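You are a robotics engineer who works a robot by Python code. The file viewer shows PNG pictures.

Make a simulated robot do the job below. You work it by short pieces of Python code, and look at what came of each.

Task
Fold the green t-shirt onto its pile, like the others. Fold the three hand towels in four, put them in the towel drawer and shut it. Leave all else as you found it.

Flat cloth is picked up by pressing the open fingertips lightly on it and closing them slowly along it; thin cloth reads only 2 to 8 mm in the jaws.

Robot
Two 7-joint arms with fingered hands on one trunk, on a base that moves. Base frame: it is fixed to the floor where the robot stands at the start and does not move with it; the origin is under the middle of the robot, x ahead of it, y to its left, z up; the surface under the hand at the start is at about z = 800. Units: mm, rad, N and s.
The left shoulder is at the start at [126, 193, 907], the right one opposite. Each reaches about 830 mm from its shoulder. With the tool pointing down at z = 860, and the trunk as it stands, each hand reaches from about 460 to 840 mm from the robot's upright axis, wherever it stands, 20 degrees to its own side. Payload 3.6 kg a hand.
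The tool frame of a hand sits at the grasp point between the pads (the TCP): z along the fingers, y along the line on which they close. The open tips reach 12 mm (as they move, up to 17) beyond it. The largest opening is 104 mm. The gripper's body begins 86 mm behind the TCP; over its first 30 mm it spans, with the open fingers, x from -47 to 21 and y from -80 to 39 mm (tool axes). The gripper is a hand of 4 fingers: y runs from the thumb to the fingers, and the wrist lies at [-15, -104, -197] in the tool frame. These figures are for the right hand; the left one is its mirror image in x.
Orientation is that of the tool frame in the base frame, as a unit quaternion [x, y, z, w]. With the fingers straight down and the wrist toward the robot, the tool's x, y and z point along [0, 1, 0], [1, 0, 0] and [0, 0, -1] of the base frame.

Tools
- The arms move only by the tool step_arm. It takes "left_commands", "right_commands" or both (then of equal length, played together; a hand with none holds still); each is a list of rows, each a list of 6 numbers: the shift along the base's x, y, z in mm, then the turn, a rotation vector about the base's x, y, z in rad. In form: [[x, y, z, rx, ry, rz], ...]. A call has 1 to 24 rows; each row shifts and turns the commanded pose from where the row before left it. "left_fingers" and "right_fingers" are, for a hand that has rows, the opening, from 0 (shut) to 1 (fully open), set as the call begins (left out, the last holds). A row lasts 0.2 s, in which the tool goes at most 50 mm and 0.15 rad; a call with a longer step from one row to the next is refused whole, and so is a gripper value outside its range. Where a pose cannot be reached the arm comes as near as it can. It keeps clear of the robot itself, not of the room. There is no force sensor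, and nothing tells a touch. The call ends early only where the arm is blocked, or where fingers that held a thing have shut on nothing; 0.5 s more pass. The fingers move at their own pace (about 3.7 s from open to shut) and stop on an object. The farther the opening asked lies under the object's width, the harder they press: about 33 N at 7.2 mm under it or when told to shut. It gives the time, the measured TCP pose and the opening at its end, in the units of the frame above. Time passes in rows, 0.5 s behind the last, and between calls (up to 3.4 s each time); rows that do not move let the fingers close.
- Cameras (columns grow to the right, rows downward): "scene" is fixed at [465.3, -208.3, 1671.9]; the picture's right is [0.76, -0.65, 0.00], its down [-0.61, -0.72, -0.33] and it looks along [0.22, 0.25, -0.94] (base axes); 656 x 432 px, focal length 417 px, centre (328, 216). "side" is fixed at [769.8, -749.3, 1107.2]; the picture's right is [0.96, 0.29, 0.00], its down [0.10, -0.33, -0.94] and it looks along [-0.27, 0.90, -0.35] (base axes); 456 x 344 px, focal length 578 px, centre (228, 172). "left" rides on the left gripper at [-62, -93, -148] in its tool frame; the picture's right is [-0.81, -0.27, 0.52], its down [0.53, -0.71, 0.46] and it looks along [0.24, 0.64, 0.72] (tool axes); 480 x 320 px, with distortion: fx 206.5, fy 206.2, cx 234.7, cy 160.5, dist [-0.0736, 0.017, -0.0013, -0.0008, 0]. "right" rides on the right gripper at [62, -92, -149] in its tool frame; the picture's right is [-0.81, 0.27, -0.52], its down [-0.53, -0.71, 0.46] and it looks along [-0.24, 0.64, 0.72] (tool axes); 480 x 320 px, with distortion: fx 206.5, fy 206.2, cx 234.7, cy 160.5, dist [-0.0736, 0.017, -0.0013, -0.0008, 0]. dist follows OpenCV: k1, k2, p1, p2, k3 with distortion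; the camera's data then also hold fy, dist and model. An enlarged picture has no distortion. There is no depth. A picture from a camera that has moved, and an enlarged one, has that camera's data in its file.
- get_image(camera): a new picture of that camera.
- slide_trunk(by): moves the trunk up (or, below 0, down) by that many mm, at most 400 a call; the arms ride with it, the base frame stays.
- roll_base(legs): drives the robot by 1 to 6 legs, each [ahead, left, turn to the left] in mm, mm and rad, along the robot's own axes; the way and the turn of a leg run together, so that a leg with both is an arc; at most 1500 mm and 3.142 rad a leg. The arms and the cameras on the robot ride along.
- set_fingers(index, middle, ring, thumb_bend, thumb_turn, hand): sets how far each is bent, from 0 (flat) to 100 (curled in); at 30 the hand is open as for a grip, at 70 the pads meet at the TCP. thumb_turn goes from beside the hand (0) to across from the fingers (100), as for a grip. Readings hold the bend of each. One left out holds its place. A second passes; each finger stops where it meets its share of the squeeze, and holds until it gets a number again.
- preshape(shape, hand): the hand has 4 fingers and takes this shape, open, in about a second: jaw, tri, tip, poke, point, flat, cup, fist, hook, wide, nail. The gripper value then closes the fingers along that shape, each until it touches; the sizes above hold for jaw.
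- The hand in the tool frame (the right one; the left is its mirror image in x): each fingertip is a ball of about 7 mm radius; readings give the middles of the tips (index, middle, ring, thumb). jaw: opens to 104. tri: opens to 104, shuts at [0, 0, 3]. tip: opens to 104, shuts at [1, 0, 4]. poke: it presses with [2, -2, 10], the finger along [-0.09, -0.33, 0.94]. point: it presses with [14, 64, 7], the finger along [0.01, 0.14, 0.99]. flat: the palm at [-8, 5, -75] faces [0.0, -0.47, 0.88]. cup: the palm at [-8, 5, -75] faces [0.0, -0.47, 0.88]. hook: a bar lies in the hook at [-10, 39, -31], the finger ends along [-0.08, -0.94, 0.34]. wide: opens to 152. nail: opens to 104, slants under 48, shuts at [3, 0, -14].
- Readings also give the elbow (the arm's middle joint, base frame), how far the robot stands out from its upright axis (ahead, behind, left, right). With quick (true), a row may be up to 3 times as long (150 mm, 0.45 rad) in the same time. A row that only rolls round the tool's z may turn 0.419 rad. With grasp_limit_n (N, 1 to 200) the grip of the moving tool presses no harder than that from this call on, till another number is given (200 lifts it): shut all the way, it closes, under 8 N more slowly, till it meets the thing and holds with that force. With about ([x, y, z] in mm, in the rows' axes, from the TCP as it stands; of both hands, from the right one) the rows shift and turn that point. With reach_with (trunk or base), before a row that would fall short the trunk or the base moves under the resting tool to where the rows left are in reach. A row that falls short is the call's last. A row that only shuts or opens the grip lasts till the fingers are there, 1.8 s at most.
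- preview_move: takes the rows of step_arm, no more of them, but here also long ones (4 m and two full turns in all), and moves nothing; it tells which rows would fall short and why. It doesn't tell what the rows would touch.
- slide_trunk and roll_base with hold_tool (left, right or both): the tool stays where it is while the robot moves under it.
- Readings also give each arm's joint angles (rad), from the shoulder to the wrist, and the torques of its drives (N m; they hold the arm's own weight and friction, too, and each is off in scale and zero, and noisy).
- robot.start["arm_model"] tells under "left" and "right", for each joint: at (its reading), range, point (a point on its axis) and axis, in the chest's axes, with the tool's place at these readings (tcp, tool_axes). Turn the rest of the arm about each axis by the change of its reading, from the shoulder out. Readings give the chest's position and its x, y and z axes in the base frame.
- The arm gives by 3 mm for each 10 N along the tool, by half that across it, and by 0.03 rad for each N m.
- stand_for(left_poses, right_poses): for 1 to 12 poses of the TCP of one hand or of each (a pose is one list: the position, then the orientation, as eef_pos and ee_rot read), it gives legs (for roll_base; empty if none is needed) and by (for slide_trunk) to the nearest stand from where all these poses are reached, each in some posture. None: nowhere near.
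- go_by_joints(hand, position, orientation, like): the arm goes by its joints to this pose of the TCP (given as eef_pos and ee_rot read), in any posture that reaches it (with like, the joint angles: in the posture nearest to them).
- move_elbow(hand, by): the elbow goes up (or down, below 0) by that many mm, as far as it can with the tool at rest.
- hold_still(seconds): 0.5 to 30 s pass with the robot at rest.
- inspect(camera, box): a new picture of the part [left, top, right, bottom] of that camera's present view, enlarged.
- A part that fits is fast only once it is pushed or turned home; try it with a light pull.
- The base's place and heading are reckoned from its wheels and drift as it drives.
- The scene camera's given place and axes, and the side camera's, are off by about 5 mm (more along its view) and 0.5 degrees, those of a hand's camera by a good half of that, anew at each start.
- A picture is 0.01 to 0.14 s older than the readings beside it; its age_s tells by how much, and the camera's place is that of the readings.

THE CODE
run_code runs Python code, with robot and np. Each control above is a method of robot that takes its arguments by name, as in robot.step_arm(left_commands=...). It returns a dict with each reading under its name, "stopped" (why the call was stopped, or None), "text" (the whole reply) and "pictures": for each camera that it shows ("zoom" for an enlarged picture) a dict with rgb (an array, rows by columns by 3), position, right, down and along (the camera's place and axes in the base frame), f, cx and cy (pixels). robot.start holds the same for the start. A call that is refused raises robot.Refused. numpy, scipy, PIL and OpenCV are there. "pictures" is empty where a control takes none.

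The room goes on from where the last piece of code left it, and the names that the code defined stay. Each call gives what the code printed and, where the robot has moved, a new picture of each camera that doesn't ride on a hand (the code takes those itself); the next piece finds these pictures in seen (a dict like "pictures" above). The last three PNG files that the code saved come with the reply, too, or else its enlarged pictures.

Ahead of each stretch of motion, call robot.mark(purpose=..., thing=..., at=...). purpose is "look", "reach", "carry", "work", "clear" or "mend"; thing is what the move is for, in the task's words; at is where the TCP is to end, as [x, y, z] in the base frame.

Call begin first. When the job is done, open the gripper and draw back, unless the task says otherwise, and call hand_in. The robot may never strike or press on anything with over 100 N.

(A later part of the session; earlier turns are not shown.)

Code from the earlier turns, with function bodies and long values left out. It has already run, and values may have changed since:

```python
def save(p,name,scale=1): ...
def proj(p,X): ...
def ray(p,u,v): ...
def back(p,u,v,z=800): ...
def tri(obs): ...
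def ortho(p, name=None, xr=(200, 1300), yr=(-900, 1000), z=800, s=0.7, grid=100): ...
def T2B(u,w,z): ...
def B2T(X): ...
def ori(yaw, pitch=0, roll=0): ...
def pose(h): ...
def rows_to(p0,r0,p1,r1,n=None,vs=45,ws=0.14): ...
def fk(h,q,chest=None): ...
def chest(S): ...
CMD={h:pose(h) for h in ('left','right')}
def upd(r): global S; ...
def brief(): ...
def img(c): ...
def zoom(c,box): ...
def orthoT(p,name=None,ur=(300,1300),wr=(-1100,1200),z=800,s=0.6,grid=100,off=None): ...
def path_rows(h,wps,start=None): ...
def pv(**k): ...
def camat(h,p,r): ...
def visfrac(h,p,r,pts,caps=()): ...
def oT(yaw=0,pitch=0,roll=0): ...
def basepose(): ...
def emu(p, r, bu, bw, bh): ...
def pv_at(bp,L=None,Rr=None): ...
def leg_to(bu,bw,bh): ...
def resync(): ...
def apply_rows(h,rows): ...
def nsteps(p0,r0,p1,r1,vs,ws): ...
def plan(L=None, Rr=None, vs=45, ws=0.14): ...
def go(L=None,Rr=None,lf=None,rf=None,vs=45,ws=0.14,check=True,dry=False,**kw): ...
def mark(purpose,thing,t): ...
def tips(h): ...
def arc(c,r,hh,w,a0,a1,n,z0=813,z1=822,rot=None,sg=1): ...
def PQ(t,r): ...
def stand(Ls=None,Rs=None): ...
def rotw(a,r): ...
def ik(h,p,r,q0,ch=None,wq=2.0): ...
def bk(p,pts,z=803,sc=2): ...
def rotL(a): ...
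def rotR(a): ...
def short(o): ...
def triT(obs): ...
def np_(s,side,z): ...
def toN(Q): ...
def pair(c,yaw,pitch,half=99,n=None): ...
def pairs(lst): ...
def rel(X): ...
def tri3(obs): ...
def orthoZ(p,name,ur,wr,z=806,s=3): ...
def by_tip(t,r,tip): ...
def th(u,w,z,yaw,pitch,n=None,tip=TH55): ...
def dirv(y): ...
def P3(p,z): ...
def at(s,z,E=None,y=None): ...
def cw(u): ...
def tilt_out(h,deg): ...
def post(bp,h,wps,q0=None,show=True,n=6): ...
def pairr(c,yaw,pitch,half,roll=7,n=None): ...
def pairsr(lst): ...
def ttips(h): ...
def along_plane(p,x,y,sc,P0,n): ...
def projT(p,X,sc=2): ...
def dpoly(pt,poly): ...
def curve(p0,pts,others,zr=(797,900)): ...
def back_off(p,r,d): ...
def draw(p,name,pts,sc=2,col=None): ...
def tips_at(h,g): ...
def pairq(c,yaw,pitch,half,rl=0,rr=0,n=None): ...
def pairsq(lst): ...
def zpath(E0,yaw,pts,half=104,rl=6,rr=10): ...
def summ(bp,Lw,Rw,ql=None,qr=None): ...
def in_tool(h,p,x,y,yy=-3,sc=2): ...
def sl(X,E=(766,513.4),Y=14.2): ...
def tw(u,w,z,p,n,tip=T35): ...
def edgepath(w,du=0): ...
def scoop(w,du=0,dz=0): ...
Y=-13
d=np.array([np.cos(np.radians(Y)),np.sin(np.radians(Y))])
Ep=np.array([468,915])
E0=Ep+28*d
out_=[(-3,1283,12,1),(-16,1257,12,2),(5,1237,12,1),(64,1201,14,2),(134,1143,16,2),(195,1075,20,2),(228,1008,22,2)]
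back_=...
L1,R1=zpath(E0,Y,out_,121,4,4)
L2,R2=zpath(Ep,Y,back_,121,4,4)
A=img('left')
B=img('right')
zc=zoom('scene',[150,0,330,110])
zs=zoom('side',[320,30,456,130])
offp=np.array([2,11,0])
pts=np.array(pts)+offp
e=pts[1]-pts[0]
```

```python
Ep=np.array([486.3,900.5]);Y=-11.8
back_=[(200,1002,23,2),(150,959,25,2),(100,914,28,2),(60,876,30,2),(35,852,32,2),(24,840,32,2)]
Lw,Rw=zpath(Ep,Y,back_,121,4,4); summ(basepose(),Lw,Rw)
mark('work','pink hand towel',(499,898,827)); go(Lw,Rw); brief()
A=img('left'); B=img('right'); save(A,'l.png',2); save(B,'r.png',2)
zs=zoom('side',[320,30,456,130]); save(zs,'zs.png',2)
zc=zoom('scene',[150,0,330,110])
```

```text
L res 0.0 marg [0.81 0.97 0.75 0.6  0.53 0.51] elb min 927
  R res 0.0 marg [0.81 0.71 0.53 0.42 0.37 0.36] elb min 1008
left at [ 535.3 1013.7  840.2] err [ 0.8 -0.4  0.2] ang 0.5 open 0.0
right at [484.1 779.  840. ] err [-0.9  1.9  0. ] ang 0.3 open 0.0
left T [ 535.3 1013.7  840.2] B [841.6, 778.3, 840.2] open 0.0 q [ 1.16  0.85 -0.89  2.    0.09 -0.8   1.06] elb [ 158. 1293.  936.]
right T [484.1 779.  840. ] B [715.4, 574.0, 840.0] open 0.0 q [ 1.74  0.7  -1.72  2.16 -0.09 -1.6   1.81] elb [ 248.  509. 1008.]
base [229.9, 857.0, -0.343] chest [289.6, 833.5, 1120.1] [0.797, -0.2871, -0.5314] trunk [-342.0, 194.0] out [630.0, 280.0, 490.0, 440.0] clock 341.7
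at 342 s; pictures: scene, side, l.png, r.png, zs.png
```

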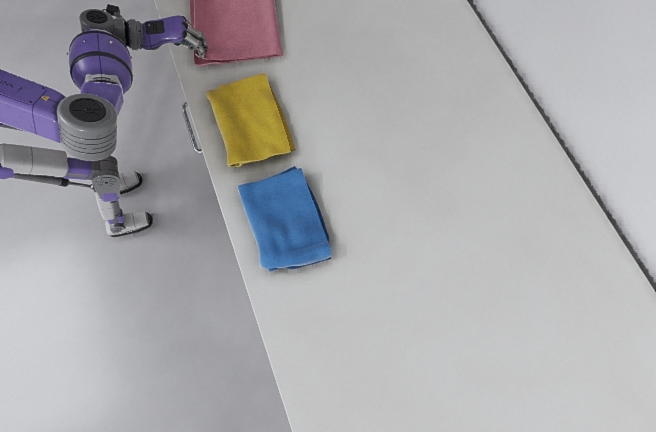

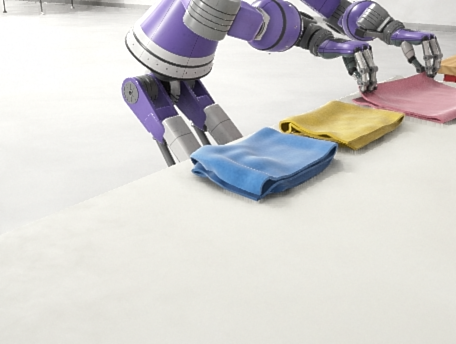

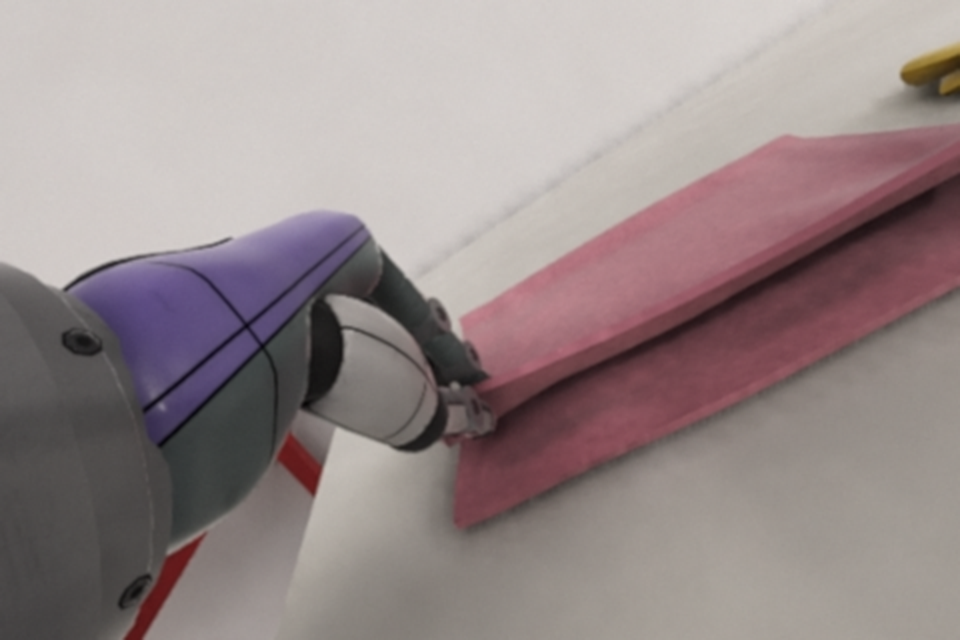

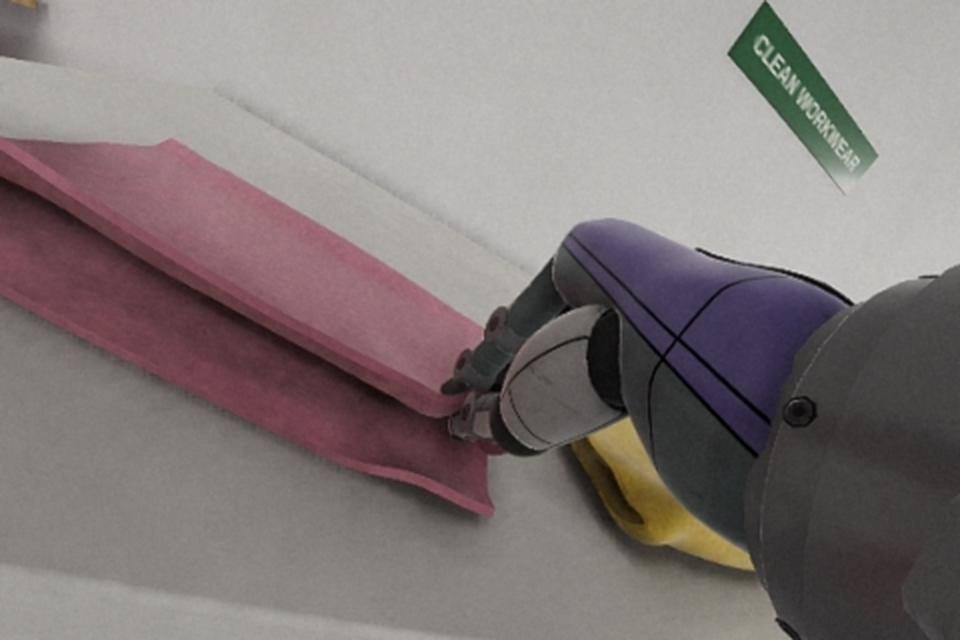

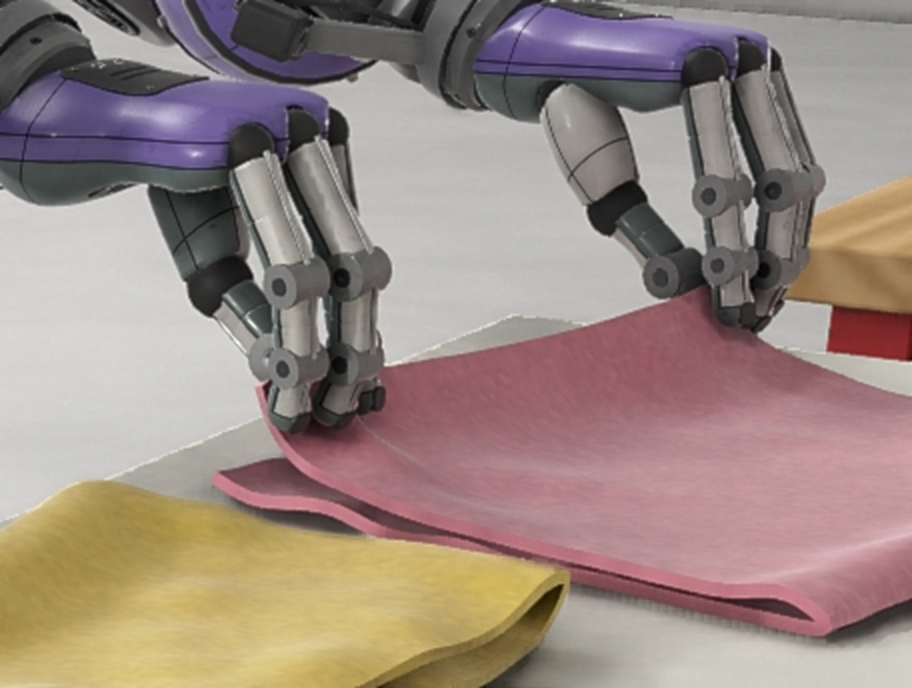

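```python
print(sl(bk(A,[(460,530),(700,425)],801),Ep,Y),sl(bk(B,[(492,517)],808),Ep,Y),sl(bk(B,[(200,400)],801),Ep,Y),'nose',sl(bk(zc,[(965,400)],812)+offp,Ep,Y))
Lw,Rw=zpath(Ep,Y,[(15,828,36,3)],121,4,4); go(Lw,Rw)
mark('clear','pink hand towel',(545,888,945))
Lw,Rw=zpath(Ep,Y,[(14,832,35,3),(2,848,30,3),(10,885,20,2),(62,945,5,3)],121,4,4); summ(basepose(),Lw,Rw); go(Lw,Rw,lf=0.45,rf=0.45); brief()
A=img('left'); save(A,'l.png',2); B=img('right'); save(B,'r.png',2)
zs=zoom('side',[320,30,456,130]); save(zs,'zs.png',2)
```

```text
[[ -2.4 150.8 801. ]
 [ -6.7  44.5 801. ]] [[  -1.5 -152.3  808. ]] [[ -6.  -26.3 801. ]] nose [[ 221. -159.  812.]]
left at [ 525.8 1015.7  828. ] err [ 0.  -0.2  0. ] ang 0.3 open 0.0
right at [475.  780.2 827.8] err [-1.2  1.2 -0.2] ang 0.4 open 0.0
  L res 0.0 marg [0.49 0.42 0.45 0.66] elb min 924
  R res 0.0 marg [0.35 0.28 0.28 0.48] elb min 997
left at [ 572.2 1006.3  944.8] err [ 0.5  0.  -0.2] ang 0.1 open 47.2
right at [521.8 769.8 943.8] err [-0.4  0.5 -1.2] ang 0.2 open 47.5
left T [ 572.2 1006.3  944.8] B [874.0, 759.1, 944.8] open 47.2 q [ 1.74  0.66 -0.94  1.67  0.9  -1.34  0.64] elb [ 265. 1245. 1026.]
right T [521.8 769.8 943.8] B [747.9, 552.8, 943.8] open 47.5 q [ 2.02  0.69 -1.37  1.91  0.83 -1.53  1.39] elb [ 268.  511. 1087.]
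base [229.9, 857.0, -0.343] chest [289.6, 833.4, 1119.8] [0.7968, -0.287, -0.5317] trunk [-342.0, 194.0] out [700.0, 280.0, 440.0, 440.0] clock 346.2
at 346 s; pictures: scene, side, l.png, r.png, zs.png
```

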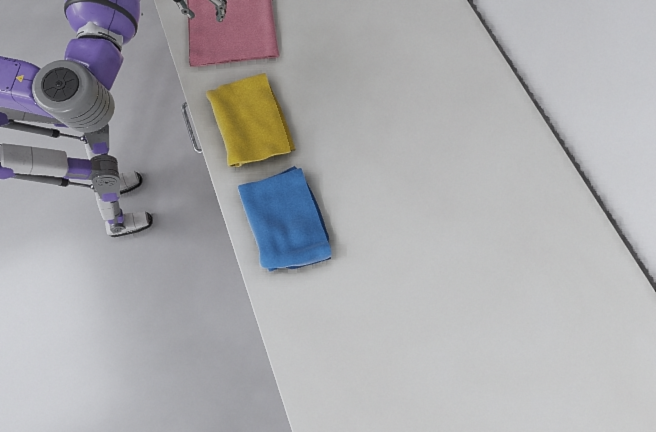

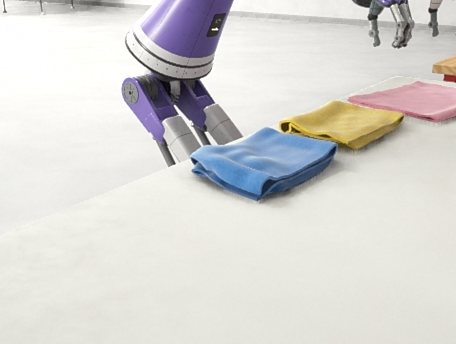

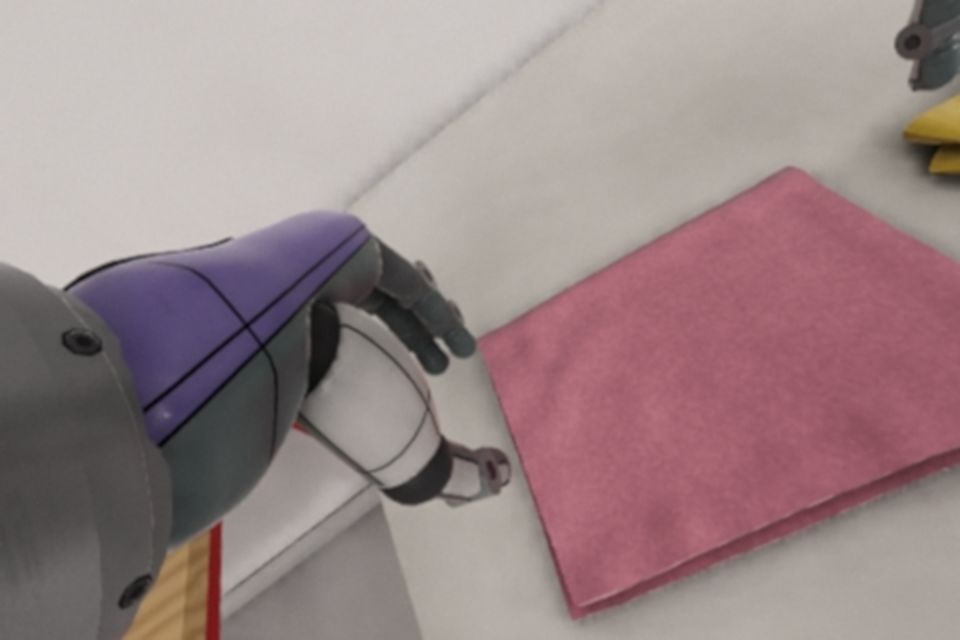

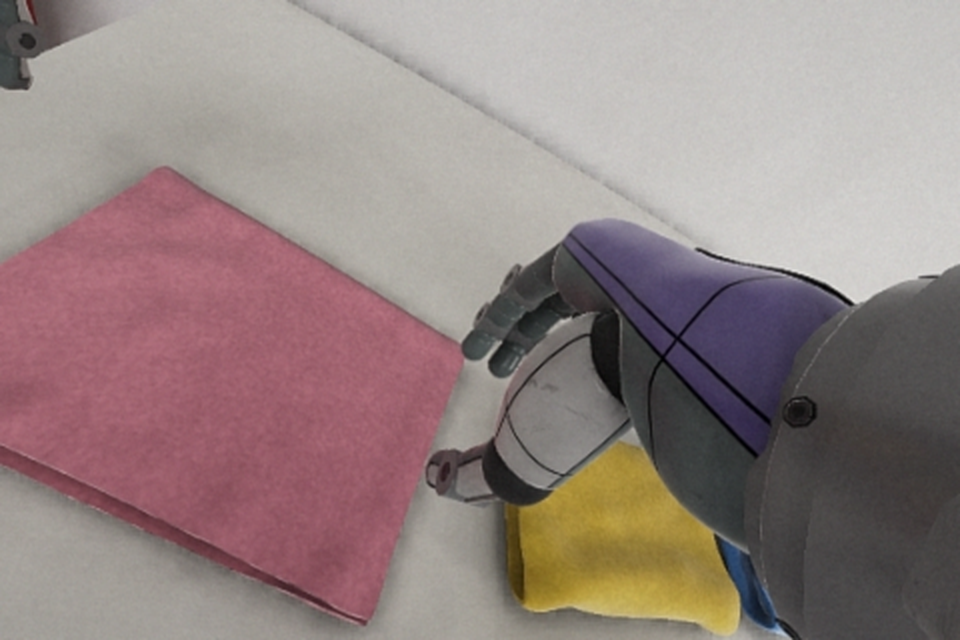

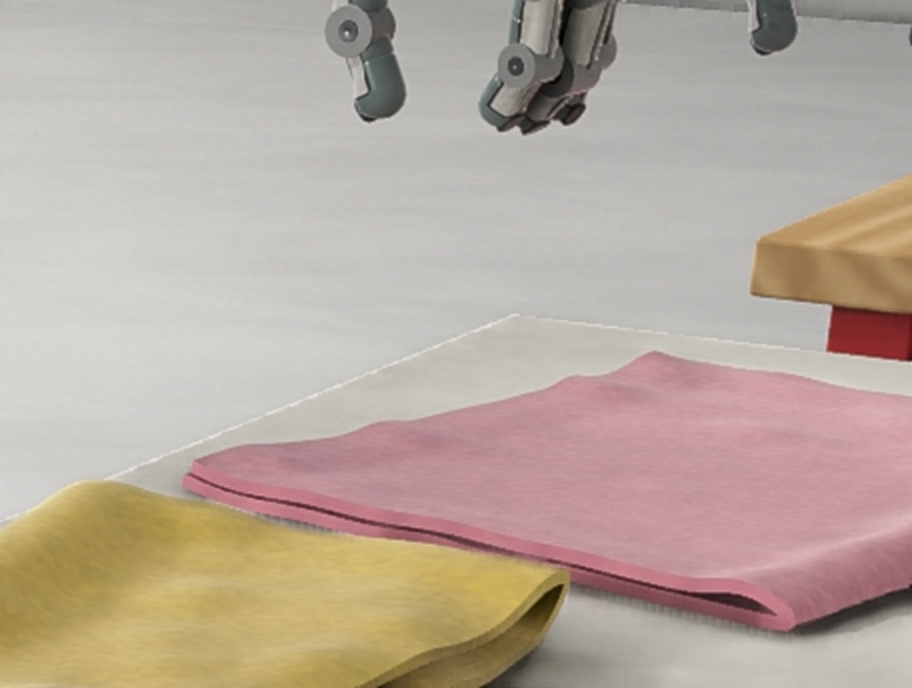

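```python
c=[bk(A,[(576,616)],805)[0],bk(B,[(366,624)],807)[0],bk(B,[(164,166)],815)[0],bk(A,[(792,166)],815)[0]]
print(np.array(c))
Mn=(c[0][:2]+c[1][:2])/2; Mf=(c[2][:2]+c[3][:2])/2; ax=Mf-Mn; Ly=np.linalg.norm(ax); Yy=np.degrees(np.arctan2(ax[1],ax[0])); print(Mn,Mf,Ly,Yy)
d=ax/Ly; l=np.array([-d[1],d[0]]); M=Mn+d*(Ly/2+2)+7*l; print(M); Y2=Yy+90
L2,R2=pairsr([((M[0],M[1],868),Y2,0,74,5),((M[0],M[1],816),Y2,1.7,74,5),((M[0],M[1],900),Y2-3,3,74,5),((M[0]-8,M[1]-8,1005),Y2-24,10,74,5)])
for hd,D in [(26,610),(32,600),(38,600),(44,600)]:
    b2=(M[0]-D*np.cos(np.radians(hd-3)),M[1]-D*np.sin(np.radians(hd-3)),hd)
    print(' ',np.round(b2),short(pv_at(b2,[(T2B(*w[0]),w[1]) for w in L2],[(T2B(*w[0]),w[1]) for w in R2]))); summ(b2,L2,R2)
```

```text
[[ 507.  1047.2  805. ]
 [ 441.4  755.8  807. ]
 [ 722.9  998.2  815. ]
 [ 654.6  709.8  815. ]]
[474.2 901.5] [688.75 854.  ] 219.74519903743064 -12.483558207356415
[584.94083226 884.15218765]
  [ 23. 646.  26.] ['ok']
  L res 0.0 marg [0.   0.07 0.   0.11] elb min 1018
  R res 0.0 marg [0.85 0.84 0.92 0.87] elb min 1019
  [ 60. 593.  32.] ['ok']
  L res 0.0 marg [0.   0.08 0.   0.13] elb min 1002
  R res 0.0 marg [0.94 0.94 1.   0.74] elb min 1020
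  [ 93. 540.  38.] ['ok']
  L res 0.0 marg [0.   0.09 0.   0.15] elb min 973
  R res 0.0 marg [0.99 0.99 1.02 0.67] elb min 1023
  [132. 491.  44.] ['ok']
  L res 0.0 marg [0.02 0.12 0.   0.14] elb min 946
  R res 0.0 marg [1.03 1.03 0.99 0.62] elb min 1027
at 346 s; pictures: scene, side
```

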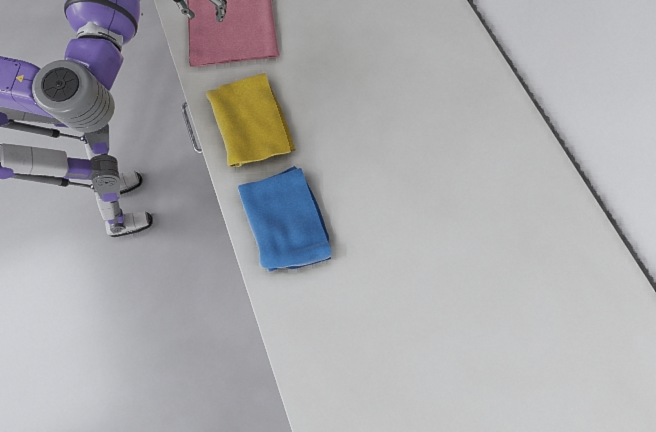

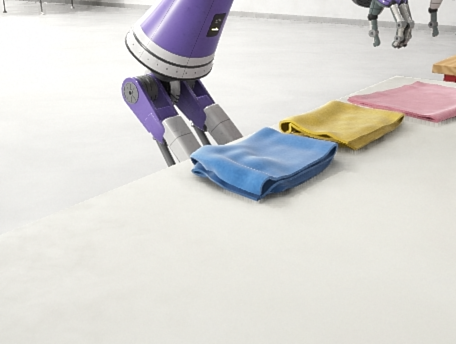

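```python
mark('reach','pink hand towel',(585,884,868))
r=upd(robot.roll_base(legs=[leg_to(25,640,27)])); print(r['stopped']); resync(); print(basepose())
Lw,Rw=pairsr([((M[0],M[1],866),Y2,0,74,5)]); summ(basepose(),Lw,Rw)
go(Lw,Rw,lf=0.62,rf=0.62); brief()
A=img('left'); B=img('right')
orthoT(A,'oa.png',ur=(400,780),wr=(680,1090),s=2,grid=50,z=808)
orthoT(B,'ob.png',ur=(400,780),wr=(680,1090),s=2,grid=50,z=808)
```

```text
None
(np.float64(25.35920075988673), np.float64(640.5945995220532), np.float64(26.56197243913529))
  L res 0.0 marg [0.] elb min 1036
  R res 0.0 marg [0.84] elb min 1046
left at [513.6 899.9 865.9] err [ 1.  -0.2 -0.1] ang 0.2 open 62.5
right at [657.6 867.9 866.3] err [ 0.4 -0.3  0.3] ang 0.1 open 62.8
left T [513.6 899.9 865.9] B [783.4, 678.2, 865.9] open 62.5 q [ 1.88  0.22 -1.42  1.64  0.74 -2.01  2.14] elb [ 263. 1016. 1036.]
right T [657.6 867.9 866.3] B [908.5, 600.2, 866.3] open 62.8 q [ 1.91  0.45 -1.29  1.03  1.62 -1.05 -0.39] elb [ 490.  530. 1053.]
base [236.8, 595.6, 0.125] chest [298.0, 600.8, 1119.5] [0.8405, 0.1035, -0.5319] trunk [-341.0, 195.0] out [740.0, 280.0, 290.0, 380.0] clock 351.8
at 352 s; pictures: scene, side, oa.png, ob.png
```

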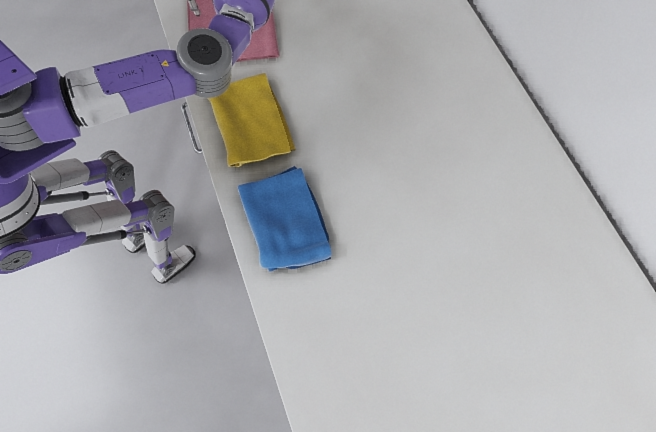

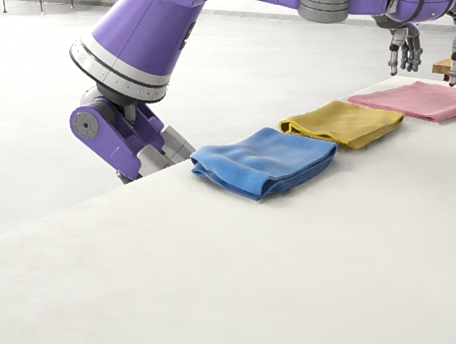

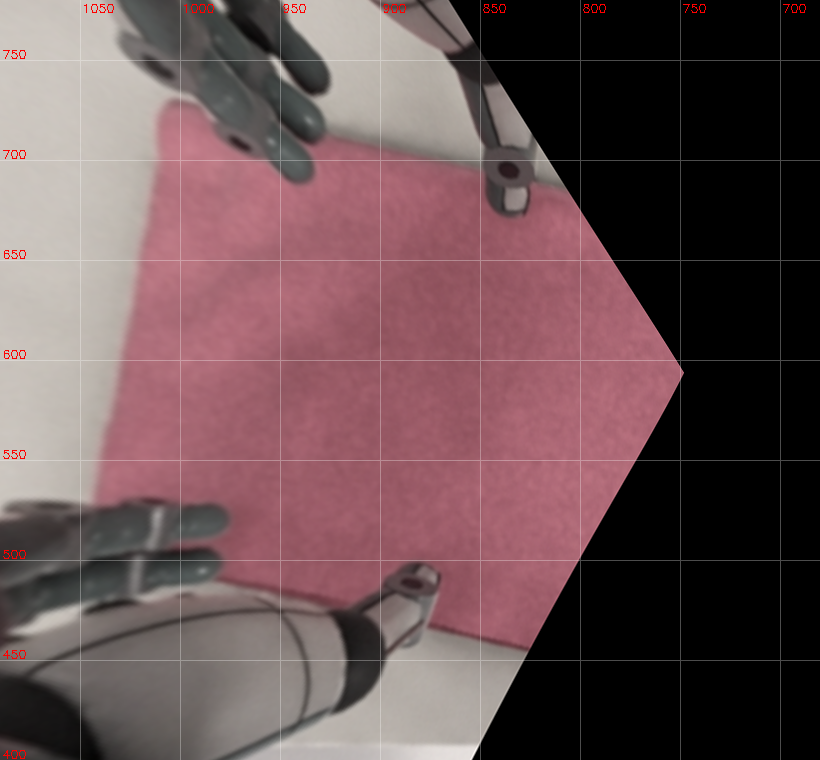

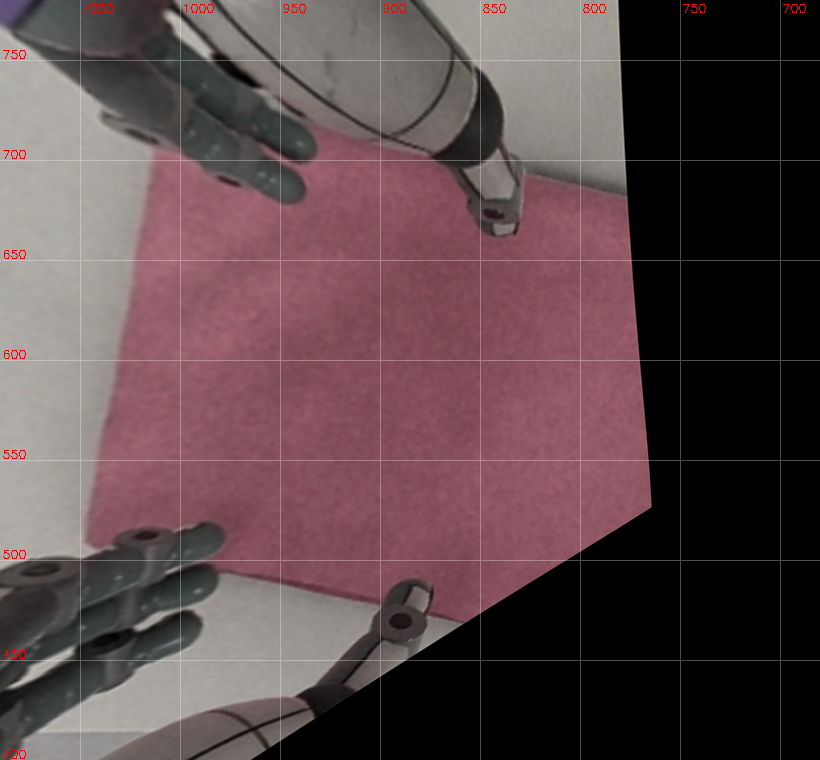

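```python
Lw,Rw=pairsr([((586,886,838),Y2,1.5,74,5,1),((586,886,816),Y2,1.7,74,5,3)]); go(Lw,Rw)
print(np.round(tips('left'),1),np.round(tips('right'),1))
eL=B2T(pose('left')[0]-CMD['left'][0])[2]; eR=B2T(pose('right')[0]-CMD['right'][0])[2]
if min(eL,eR)>1.6:
    mark('work','pink hand towel',(586,886,816))
    Lw,Rw=pairsr([((586,886,815.5),Y2,1.7,74,5,13)]); go(Lw,Rw,lf=0,rf=0)
    print(ttips('left'),ttips('right'))
A=img('left'); save(A,'l.png',2); B=img('right'); save(B,'r.png',2)
```

```text
left at [514.6 901.8 818.1] err [ 0.8 -0.2  2.1] ang 0.2 open 62.5
right at [658.  870.  819.1] err [-0.3 -0.1  3.1] ang 0.2 open 63.2
[[529.  938.6 815.5]
 [512.4 942.7 814.9]
 [496.7 947.  816. ]
 [505.6 861.2 813.9]] [[660.5 908.8 816.6]
 [676.4 906.1 816.4]
 [693.2 903.7 817.6]
 [649.  831.1 814.5]]
left at [515.  901.1 819.2] err [ 1.3 -0.9  3.7] ang 0.2 open 0.0
right at [657.8 870.5 820.2] err [-0.5  0.5  4.7] ang 0.2 open 0.0
[[ -6.    3.5   4. ]
 [ 10.8   1.3   5.4]
 [ 28.2  -0.3   0.3]
 [ -1.  -17.9   2.8]] [[  6.6   2.2   3. ]
 [-12.    4.2   5. ]
 [-27.6   0.5   0.9]
 [  0.6 -17.5   2.9]]
at 359 s; pictures: scene, side, l.png, r.png
```

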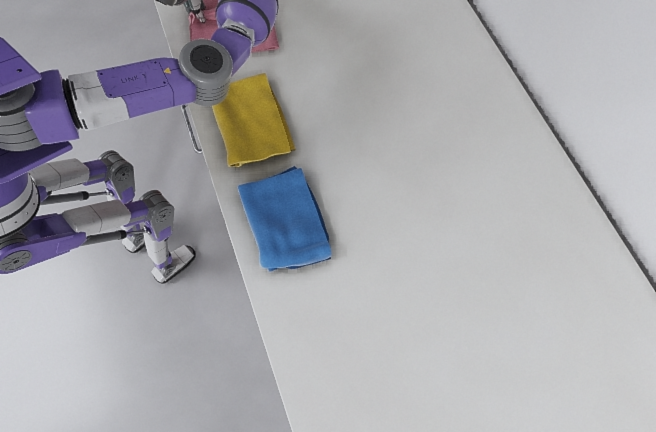

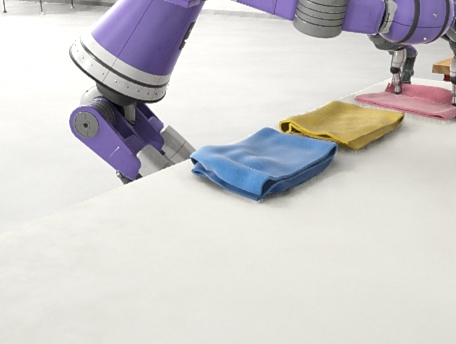

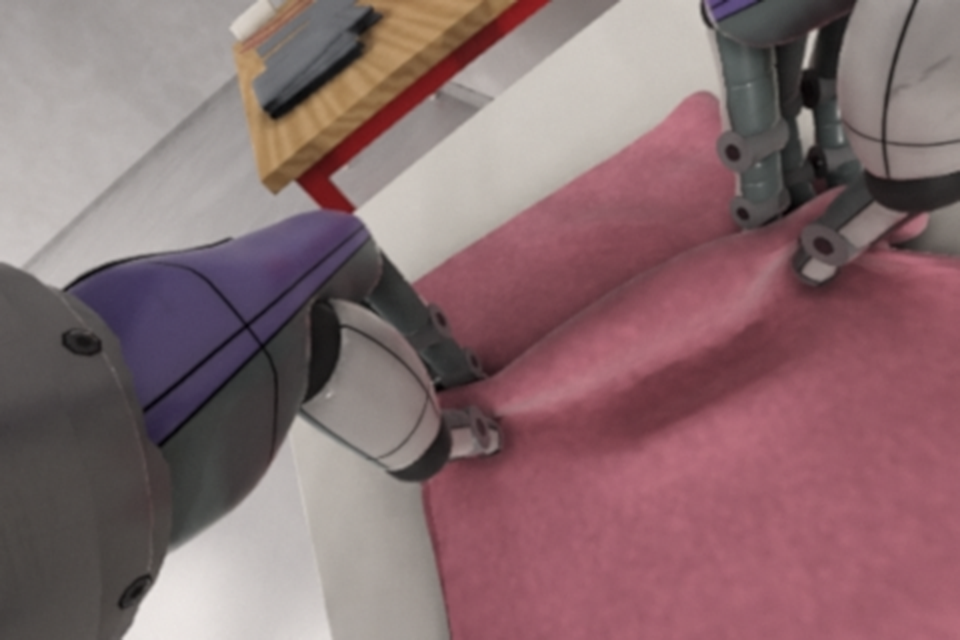

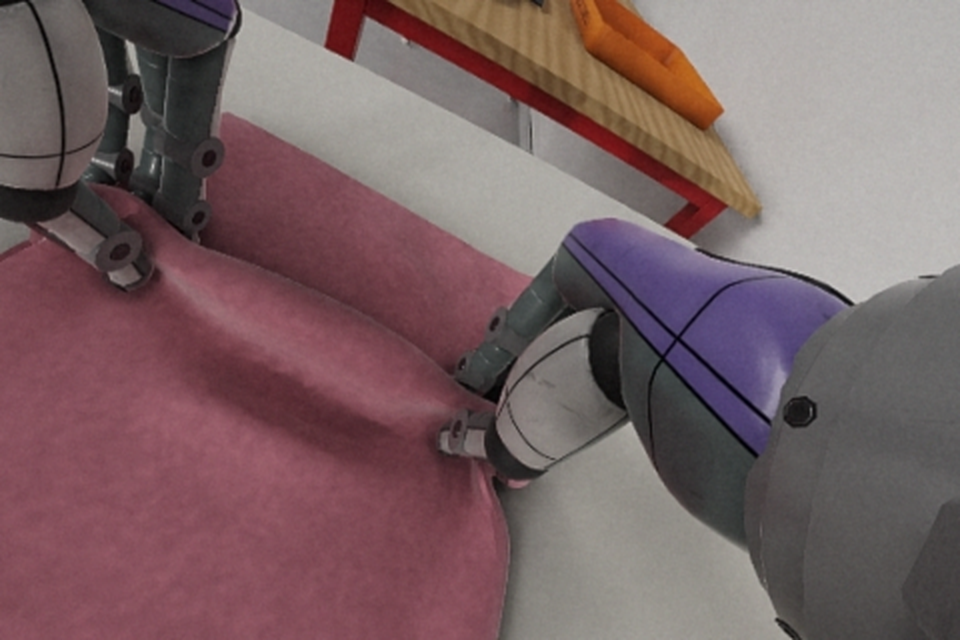

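```python
mark('work','pink hand towel',(580,878,1005))
Lw,Rw=pairsr([((586,886,840),Y2,1.7,74,5,2),((587,886,900),Y2-6,3,74,5,2),((582,878,1005),Y2-26,10,74,5,4)]); summ(basepose(),Lw,Rw); go(Lw,Rw)
print(ttips('left')[3],ttips('right')[3])
A=img('left'); save(A,'l.png',2); B=img('right'); save(B,'r.png',2)
zs=zoom('side',[320,0,456,110]); save(zs,'zs.png',2)
```

```text
L res 0.0 marg [0.1  0.07 0.19] elb min 1046
  R res 0.0 marg [0.85 0.94 0.88] elb min 1037
left at [ 525.1  923.2 1005.9] err [ 1.  -0.8  0.9] ang 0.2 open 0.0
right at [ 639.6  831.5 1005.8] err [-0.3 -0.5  0.8] ang 0.1 open 0.0
[ -3.1 -17.2   3. ] [ -3.6 -15.7   3.2]
at 362 s; pictures: scene, side, l.png, r.png, zs.png
```

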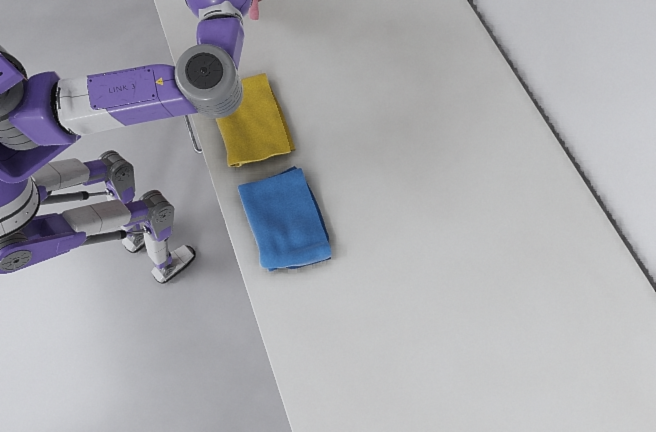

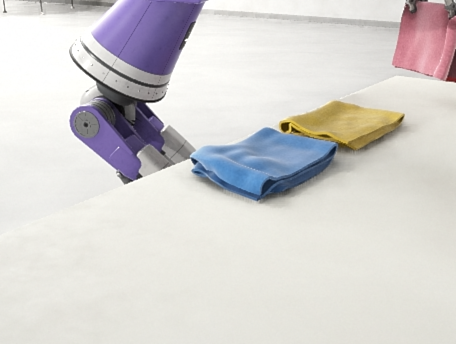

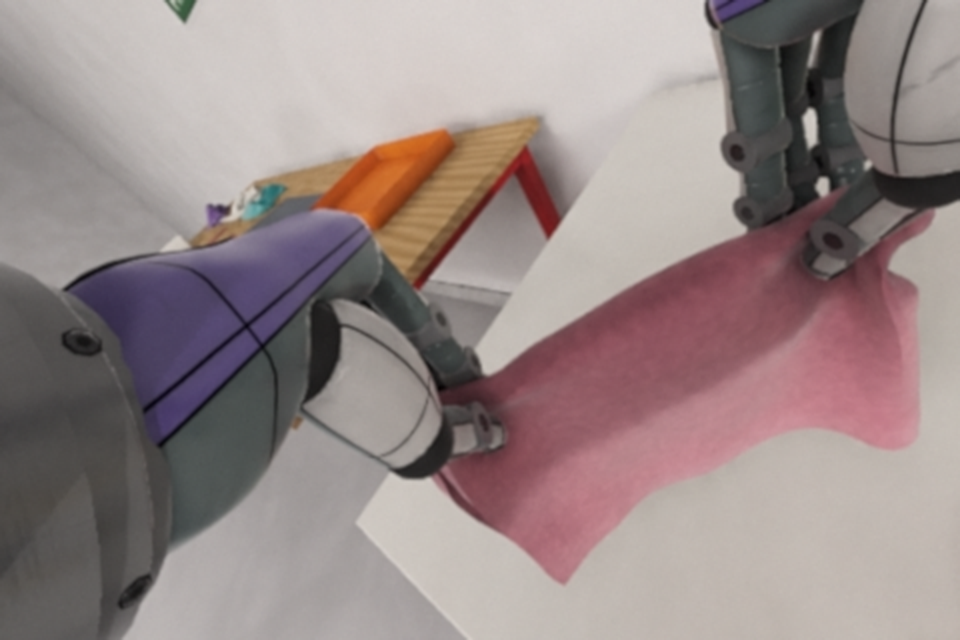

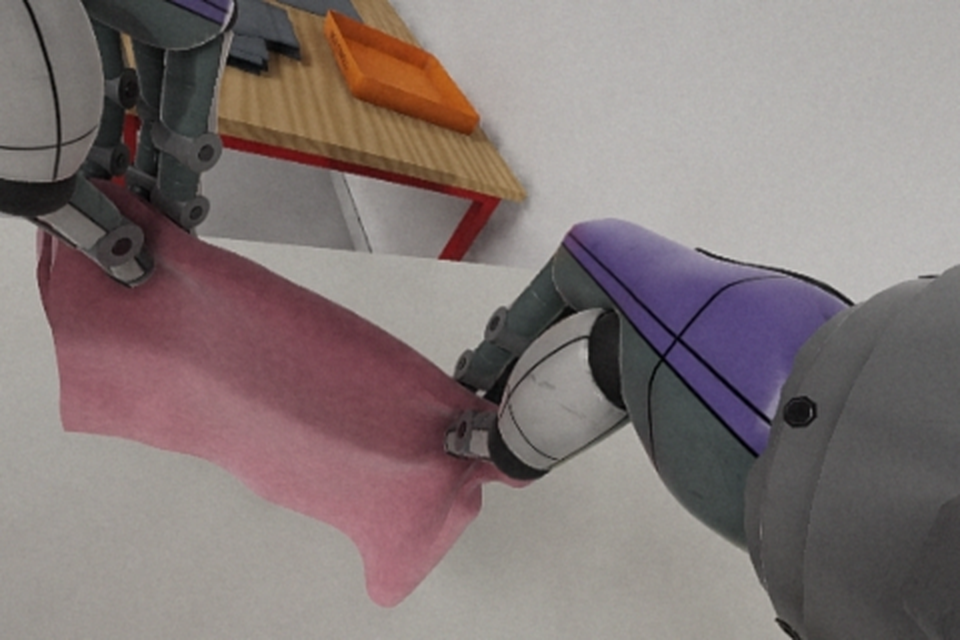

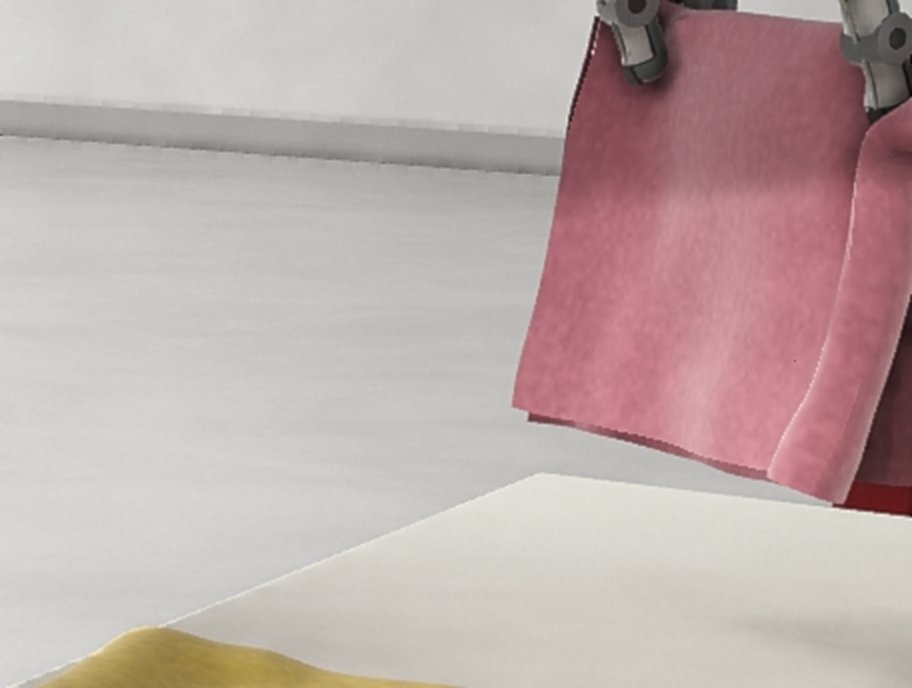

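```python
mark('carry','pink hand towel',(482,820,831))
r=upd(robot.roll_base(legs=[leg_to(-70,745,0)])); print(r['stopped']); resync(); print(basepose())
layp=[((705,820,982),0,24,74,5,3),((675,820,946),0,32,74,5,2),((598,820,920),0,34,74,5,3),((550,820,890),0,36,74,5,2),((511,820,858),0,38,74,5,2),((482,820,831),0,40,74,5,3)]
Lw,Rw=pairsr(layp); summ(basepose(),Lw,Rw); go(Lw,Rw); brief()
A=img('left'); save(A,'l.png',2); B=img('right'); save(B,'r.png',2)
zs=zoom('side',[320,30,456,130]); save(zs,'zs.png',2)
```

```text
None
(np.float64(-72.93006063685382), np.float64(749.0017999013786), np.float64(0.320505422143583))
  L res 0.0 marg [0.74 0.89 0.65 0.48 0.39 0.35] elb min 1011
  R res 0.0 marg [0.62 0.73 0.78 0.61 0.52 0.49] elb min 956
left at [481.4 892.6 831.5] err [-0.6 -1.4  0.5] ang 0.4 open 0.0
right at [482.4 746.8 832.4] err [0.4 0.8 1.4] ang 0.2 open 0.0
left T [481.4 892.6 831.5] B [750.6, 682.0, 831.5] open 0.0 q [ 1.66  0.96 -1.75  2.17 -0.43 -1.18  1.87] elb [ 182. 1181. 1013.]
right T [482.4 746.8 832.4] B [703.1, 544.2, 832.4] open 0.0 q [ 1.58  0.51 -1.66  2.03 -0.37 -1.48  1.72] elb [253. 428. 958.]
base [180.0, 730.9, -0.333] chest [239.6, 707.7, 1120.5] [0.8012, -0.2758, -0.531] trunk [-342.0, 194.0] out [580.0, 280.0, 500.0, 380.0] clock 368.7
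at 370 s; pictures: scene, side, l.png, r.png, zs.png
```

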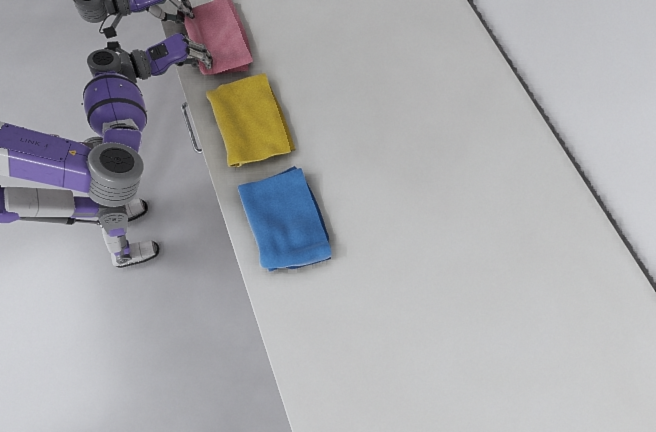

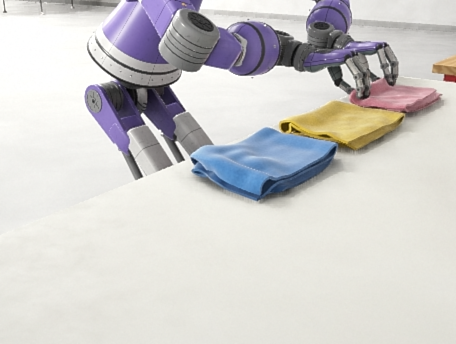

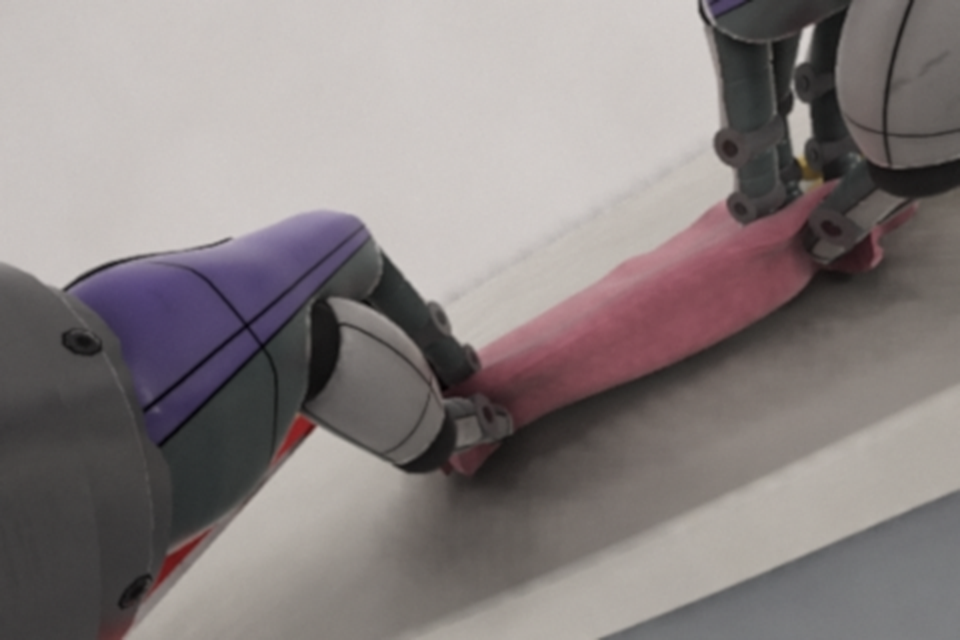

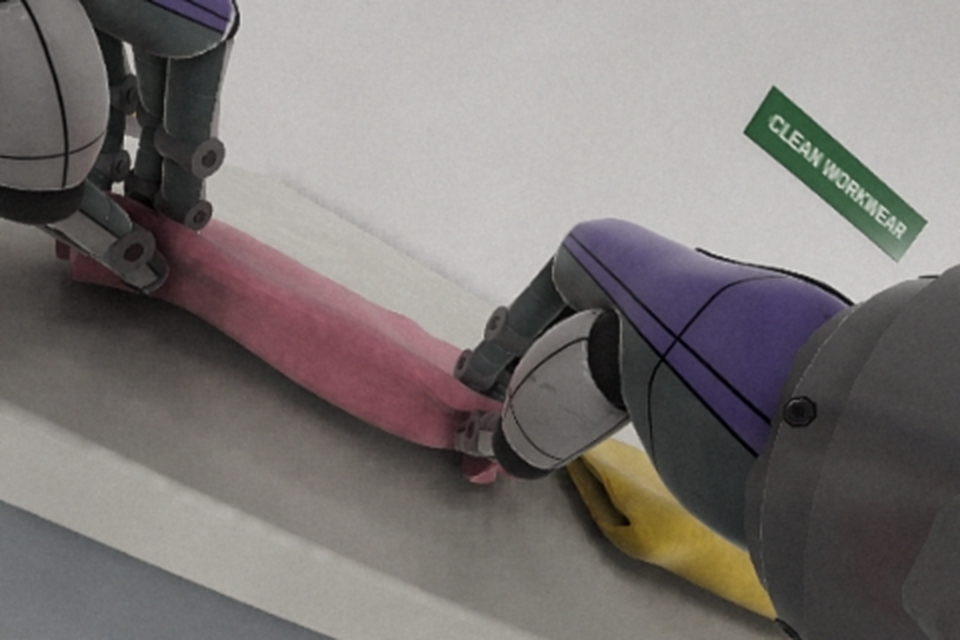

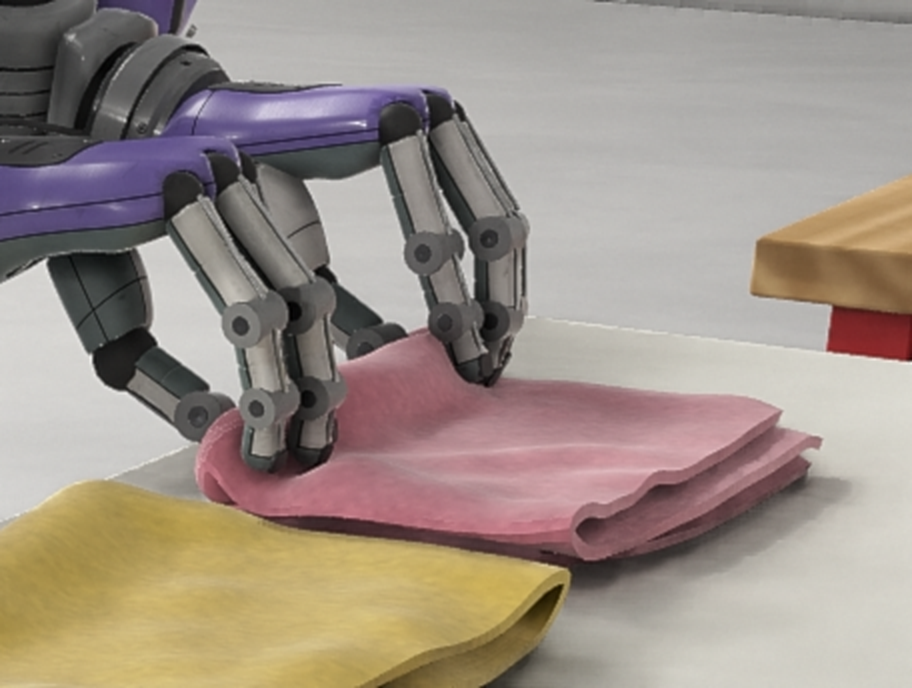

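```python
mark('clear','pink hand towel',(440,820,880))
Lw,Rw=pairsr([((481,820,833),0,40,74,5,3),((462,820,847),0,40,74,5,3),((440,820,880),0,37,76,5,2)])
Lw+= [((445,935,945),oT(0,18),3)]; Rw+=[((400,700,895),oT(0,28),3)]
summ(basepose(),Lw,Rw); go(Lw,Rw,lf=0.45,rf=0.45); brief()
A=img('left'); save(A,'l.png',2); B=img('right'); save(B,'r.png',2)
zs=zoom('side',[320,50,456,150]); save(zs,'zs.png',2)
# drawer length from the earlier low view of the left camera
def cam_at(p,h,pos,rot):
    P,r=pose(h); dR=rot*r.inv(); q=dict(p); q['position']=T2B(*pos)+dR.apply(np.array(p['position'])-P)
    for k in ('right','down','along'): q[k]=dR.apply(p[k])
    return q
Aold=cam_at(A,'left',(388.3,1059,805.9),oT(0,60))
for wpl in (955,945):
    print(wpl,[along_plane(Aold,x,y,2,(0,wpl,0),(0,1,0)).tolist() for x,y in [(660,380),(760,510),(860,622),(705,357),(900,638)]])
```

```text
L res 0.0 marg [0.34 0.25 0.1  0.14] elb min 1013
  R res 0.0 marg [0.48 0.39 0.26 0.07] elb min 958
left at [445.3 934.5 945.2] err [ 0.3 -0.5  0.2] ang 0.2 open 48.0
right at [400.4 700.  894.5] err [ 0.4  0.  -0.5] ang 0.3 open 47.2
left T [445.3 934.5 945.2] B [730.4, 733.5, 945.2] open 48.0 q [ 2.09  1.14 -1.56  2.38  0.61 -1.29  1.38] elb [ 163. 1212. 1104.]
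right T [400.4 700.  894.5] B [610.2, 527.3, 894.5] open 47.2 q [ 1.67  0.62 -1.52  2.45  0.01 -1.83  1.54] elb [254. 399. 990.]
base [180.0, 730.9, -0.333] chest [239.7, 707.6, 1119.9] [0.8009, -0.2756, -0.5316] trunk [-342.0, 194.0] out [570.0, 280.0, 520.0, 410.0] clock 373.6
955 [[984.8, 955.0, 687.3], [716.4, 955.0, 556.3], [539.1, 955.0, 552.4], [472.6, 955.0, 760.7], [454.5, 955.0, 604.7]]
945 [[1169.8, 945.0, 660.4], [837.0, 945.0, 497.9], [617.2, 945.0, 493.2], [534.8, 945.0, 751.4], [512.3, 945.0, 558.0]]
at 374 s; pictures: scene, side, l.png, r.png, zs.png
```

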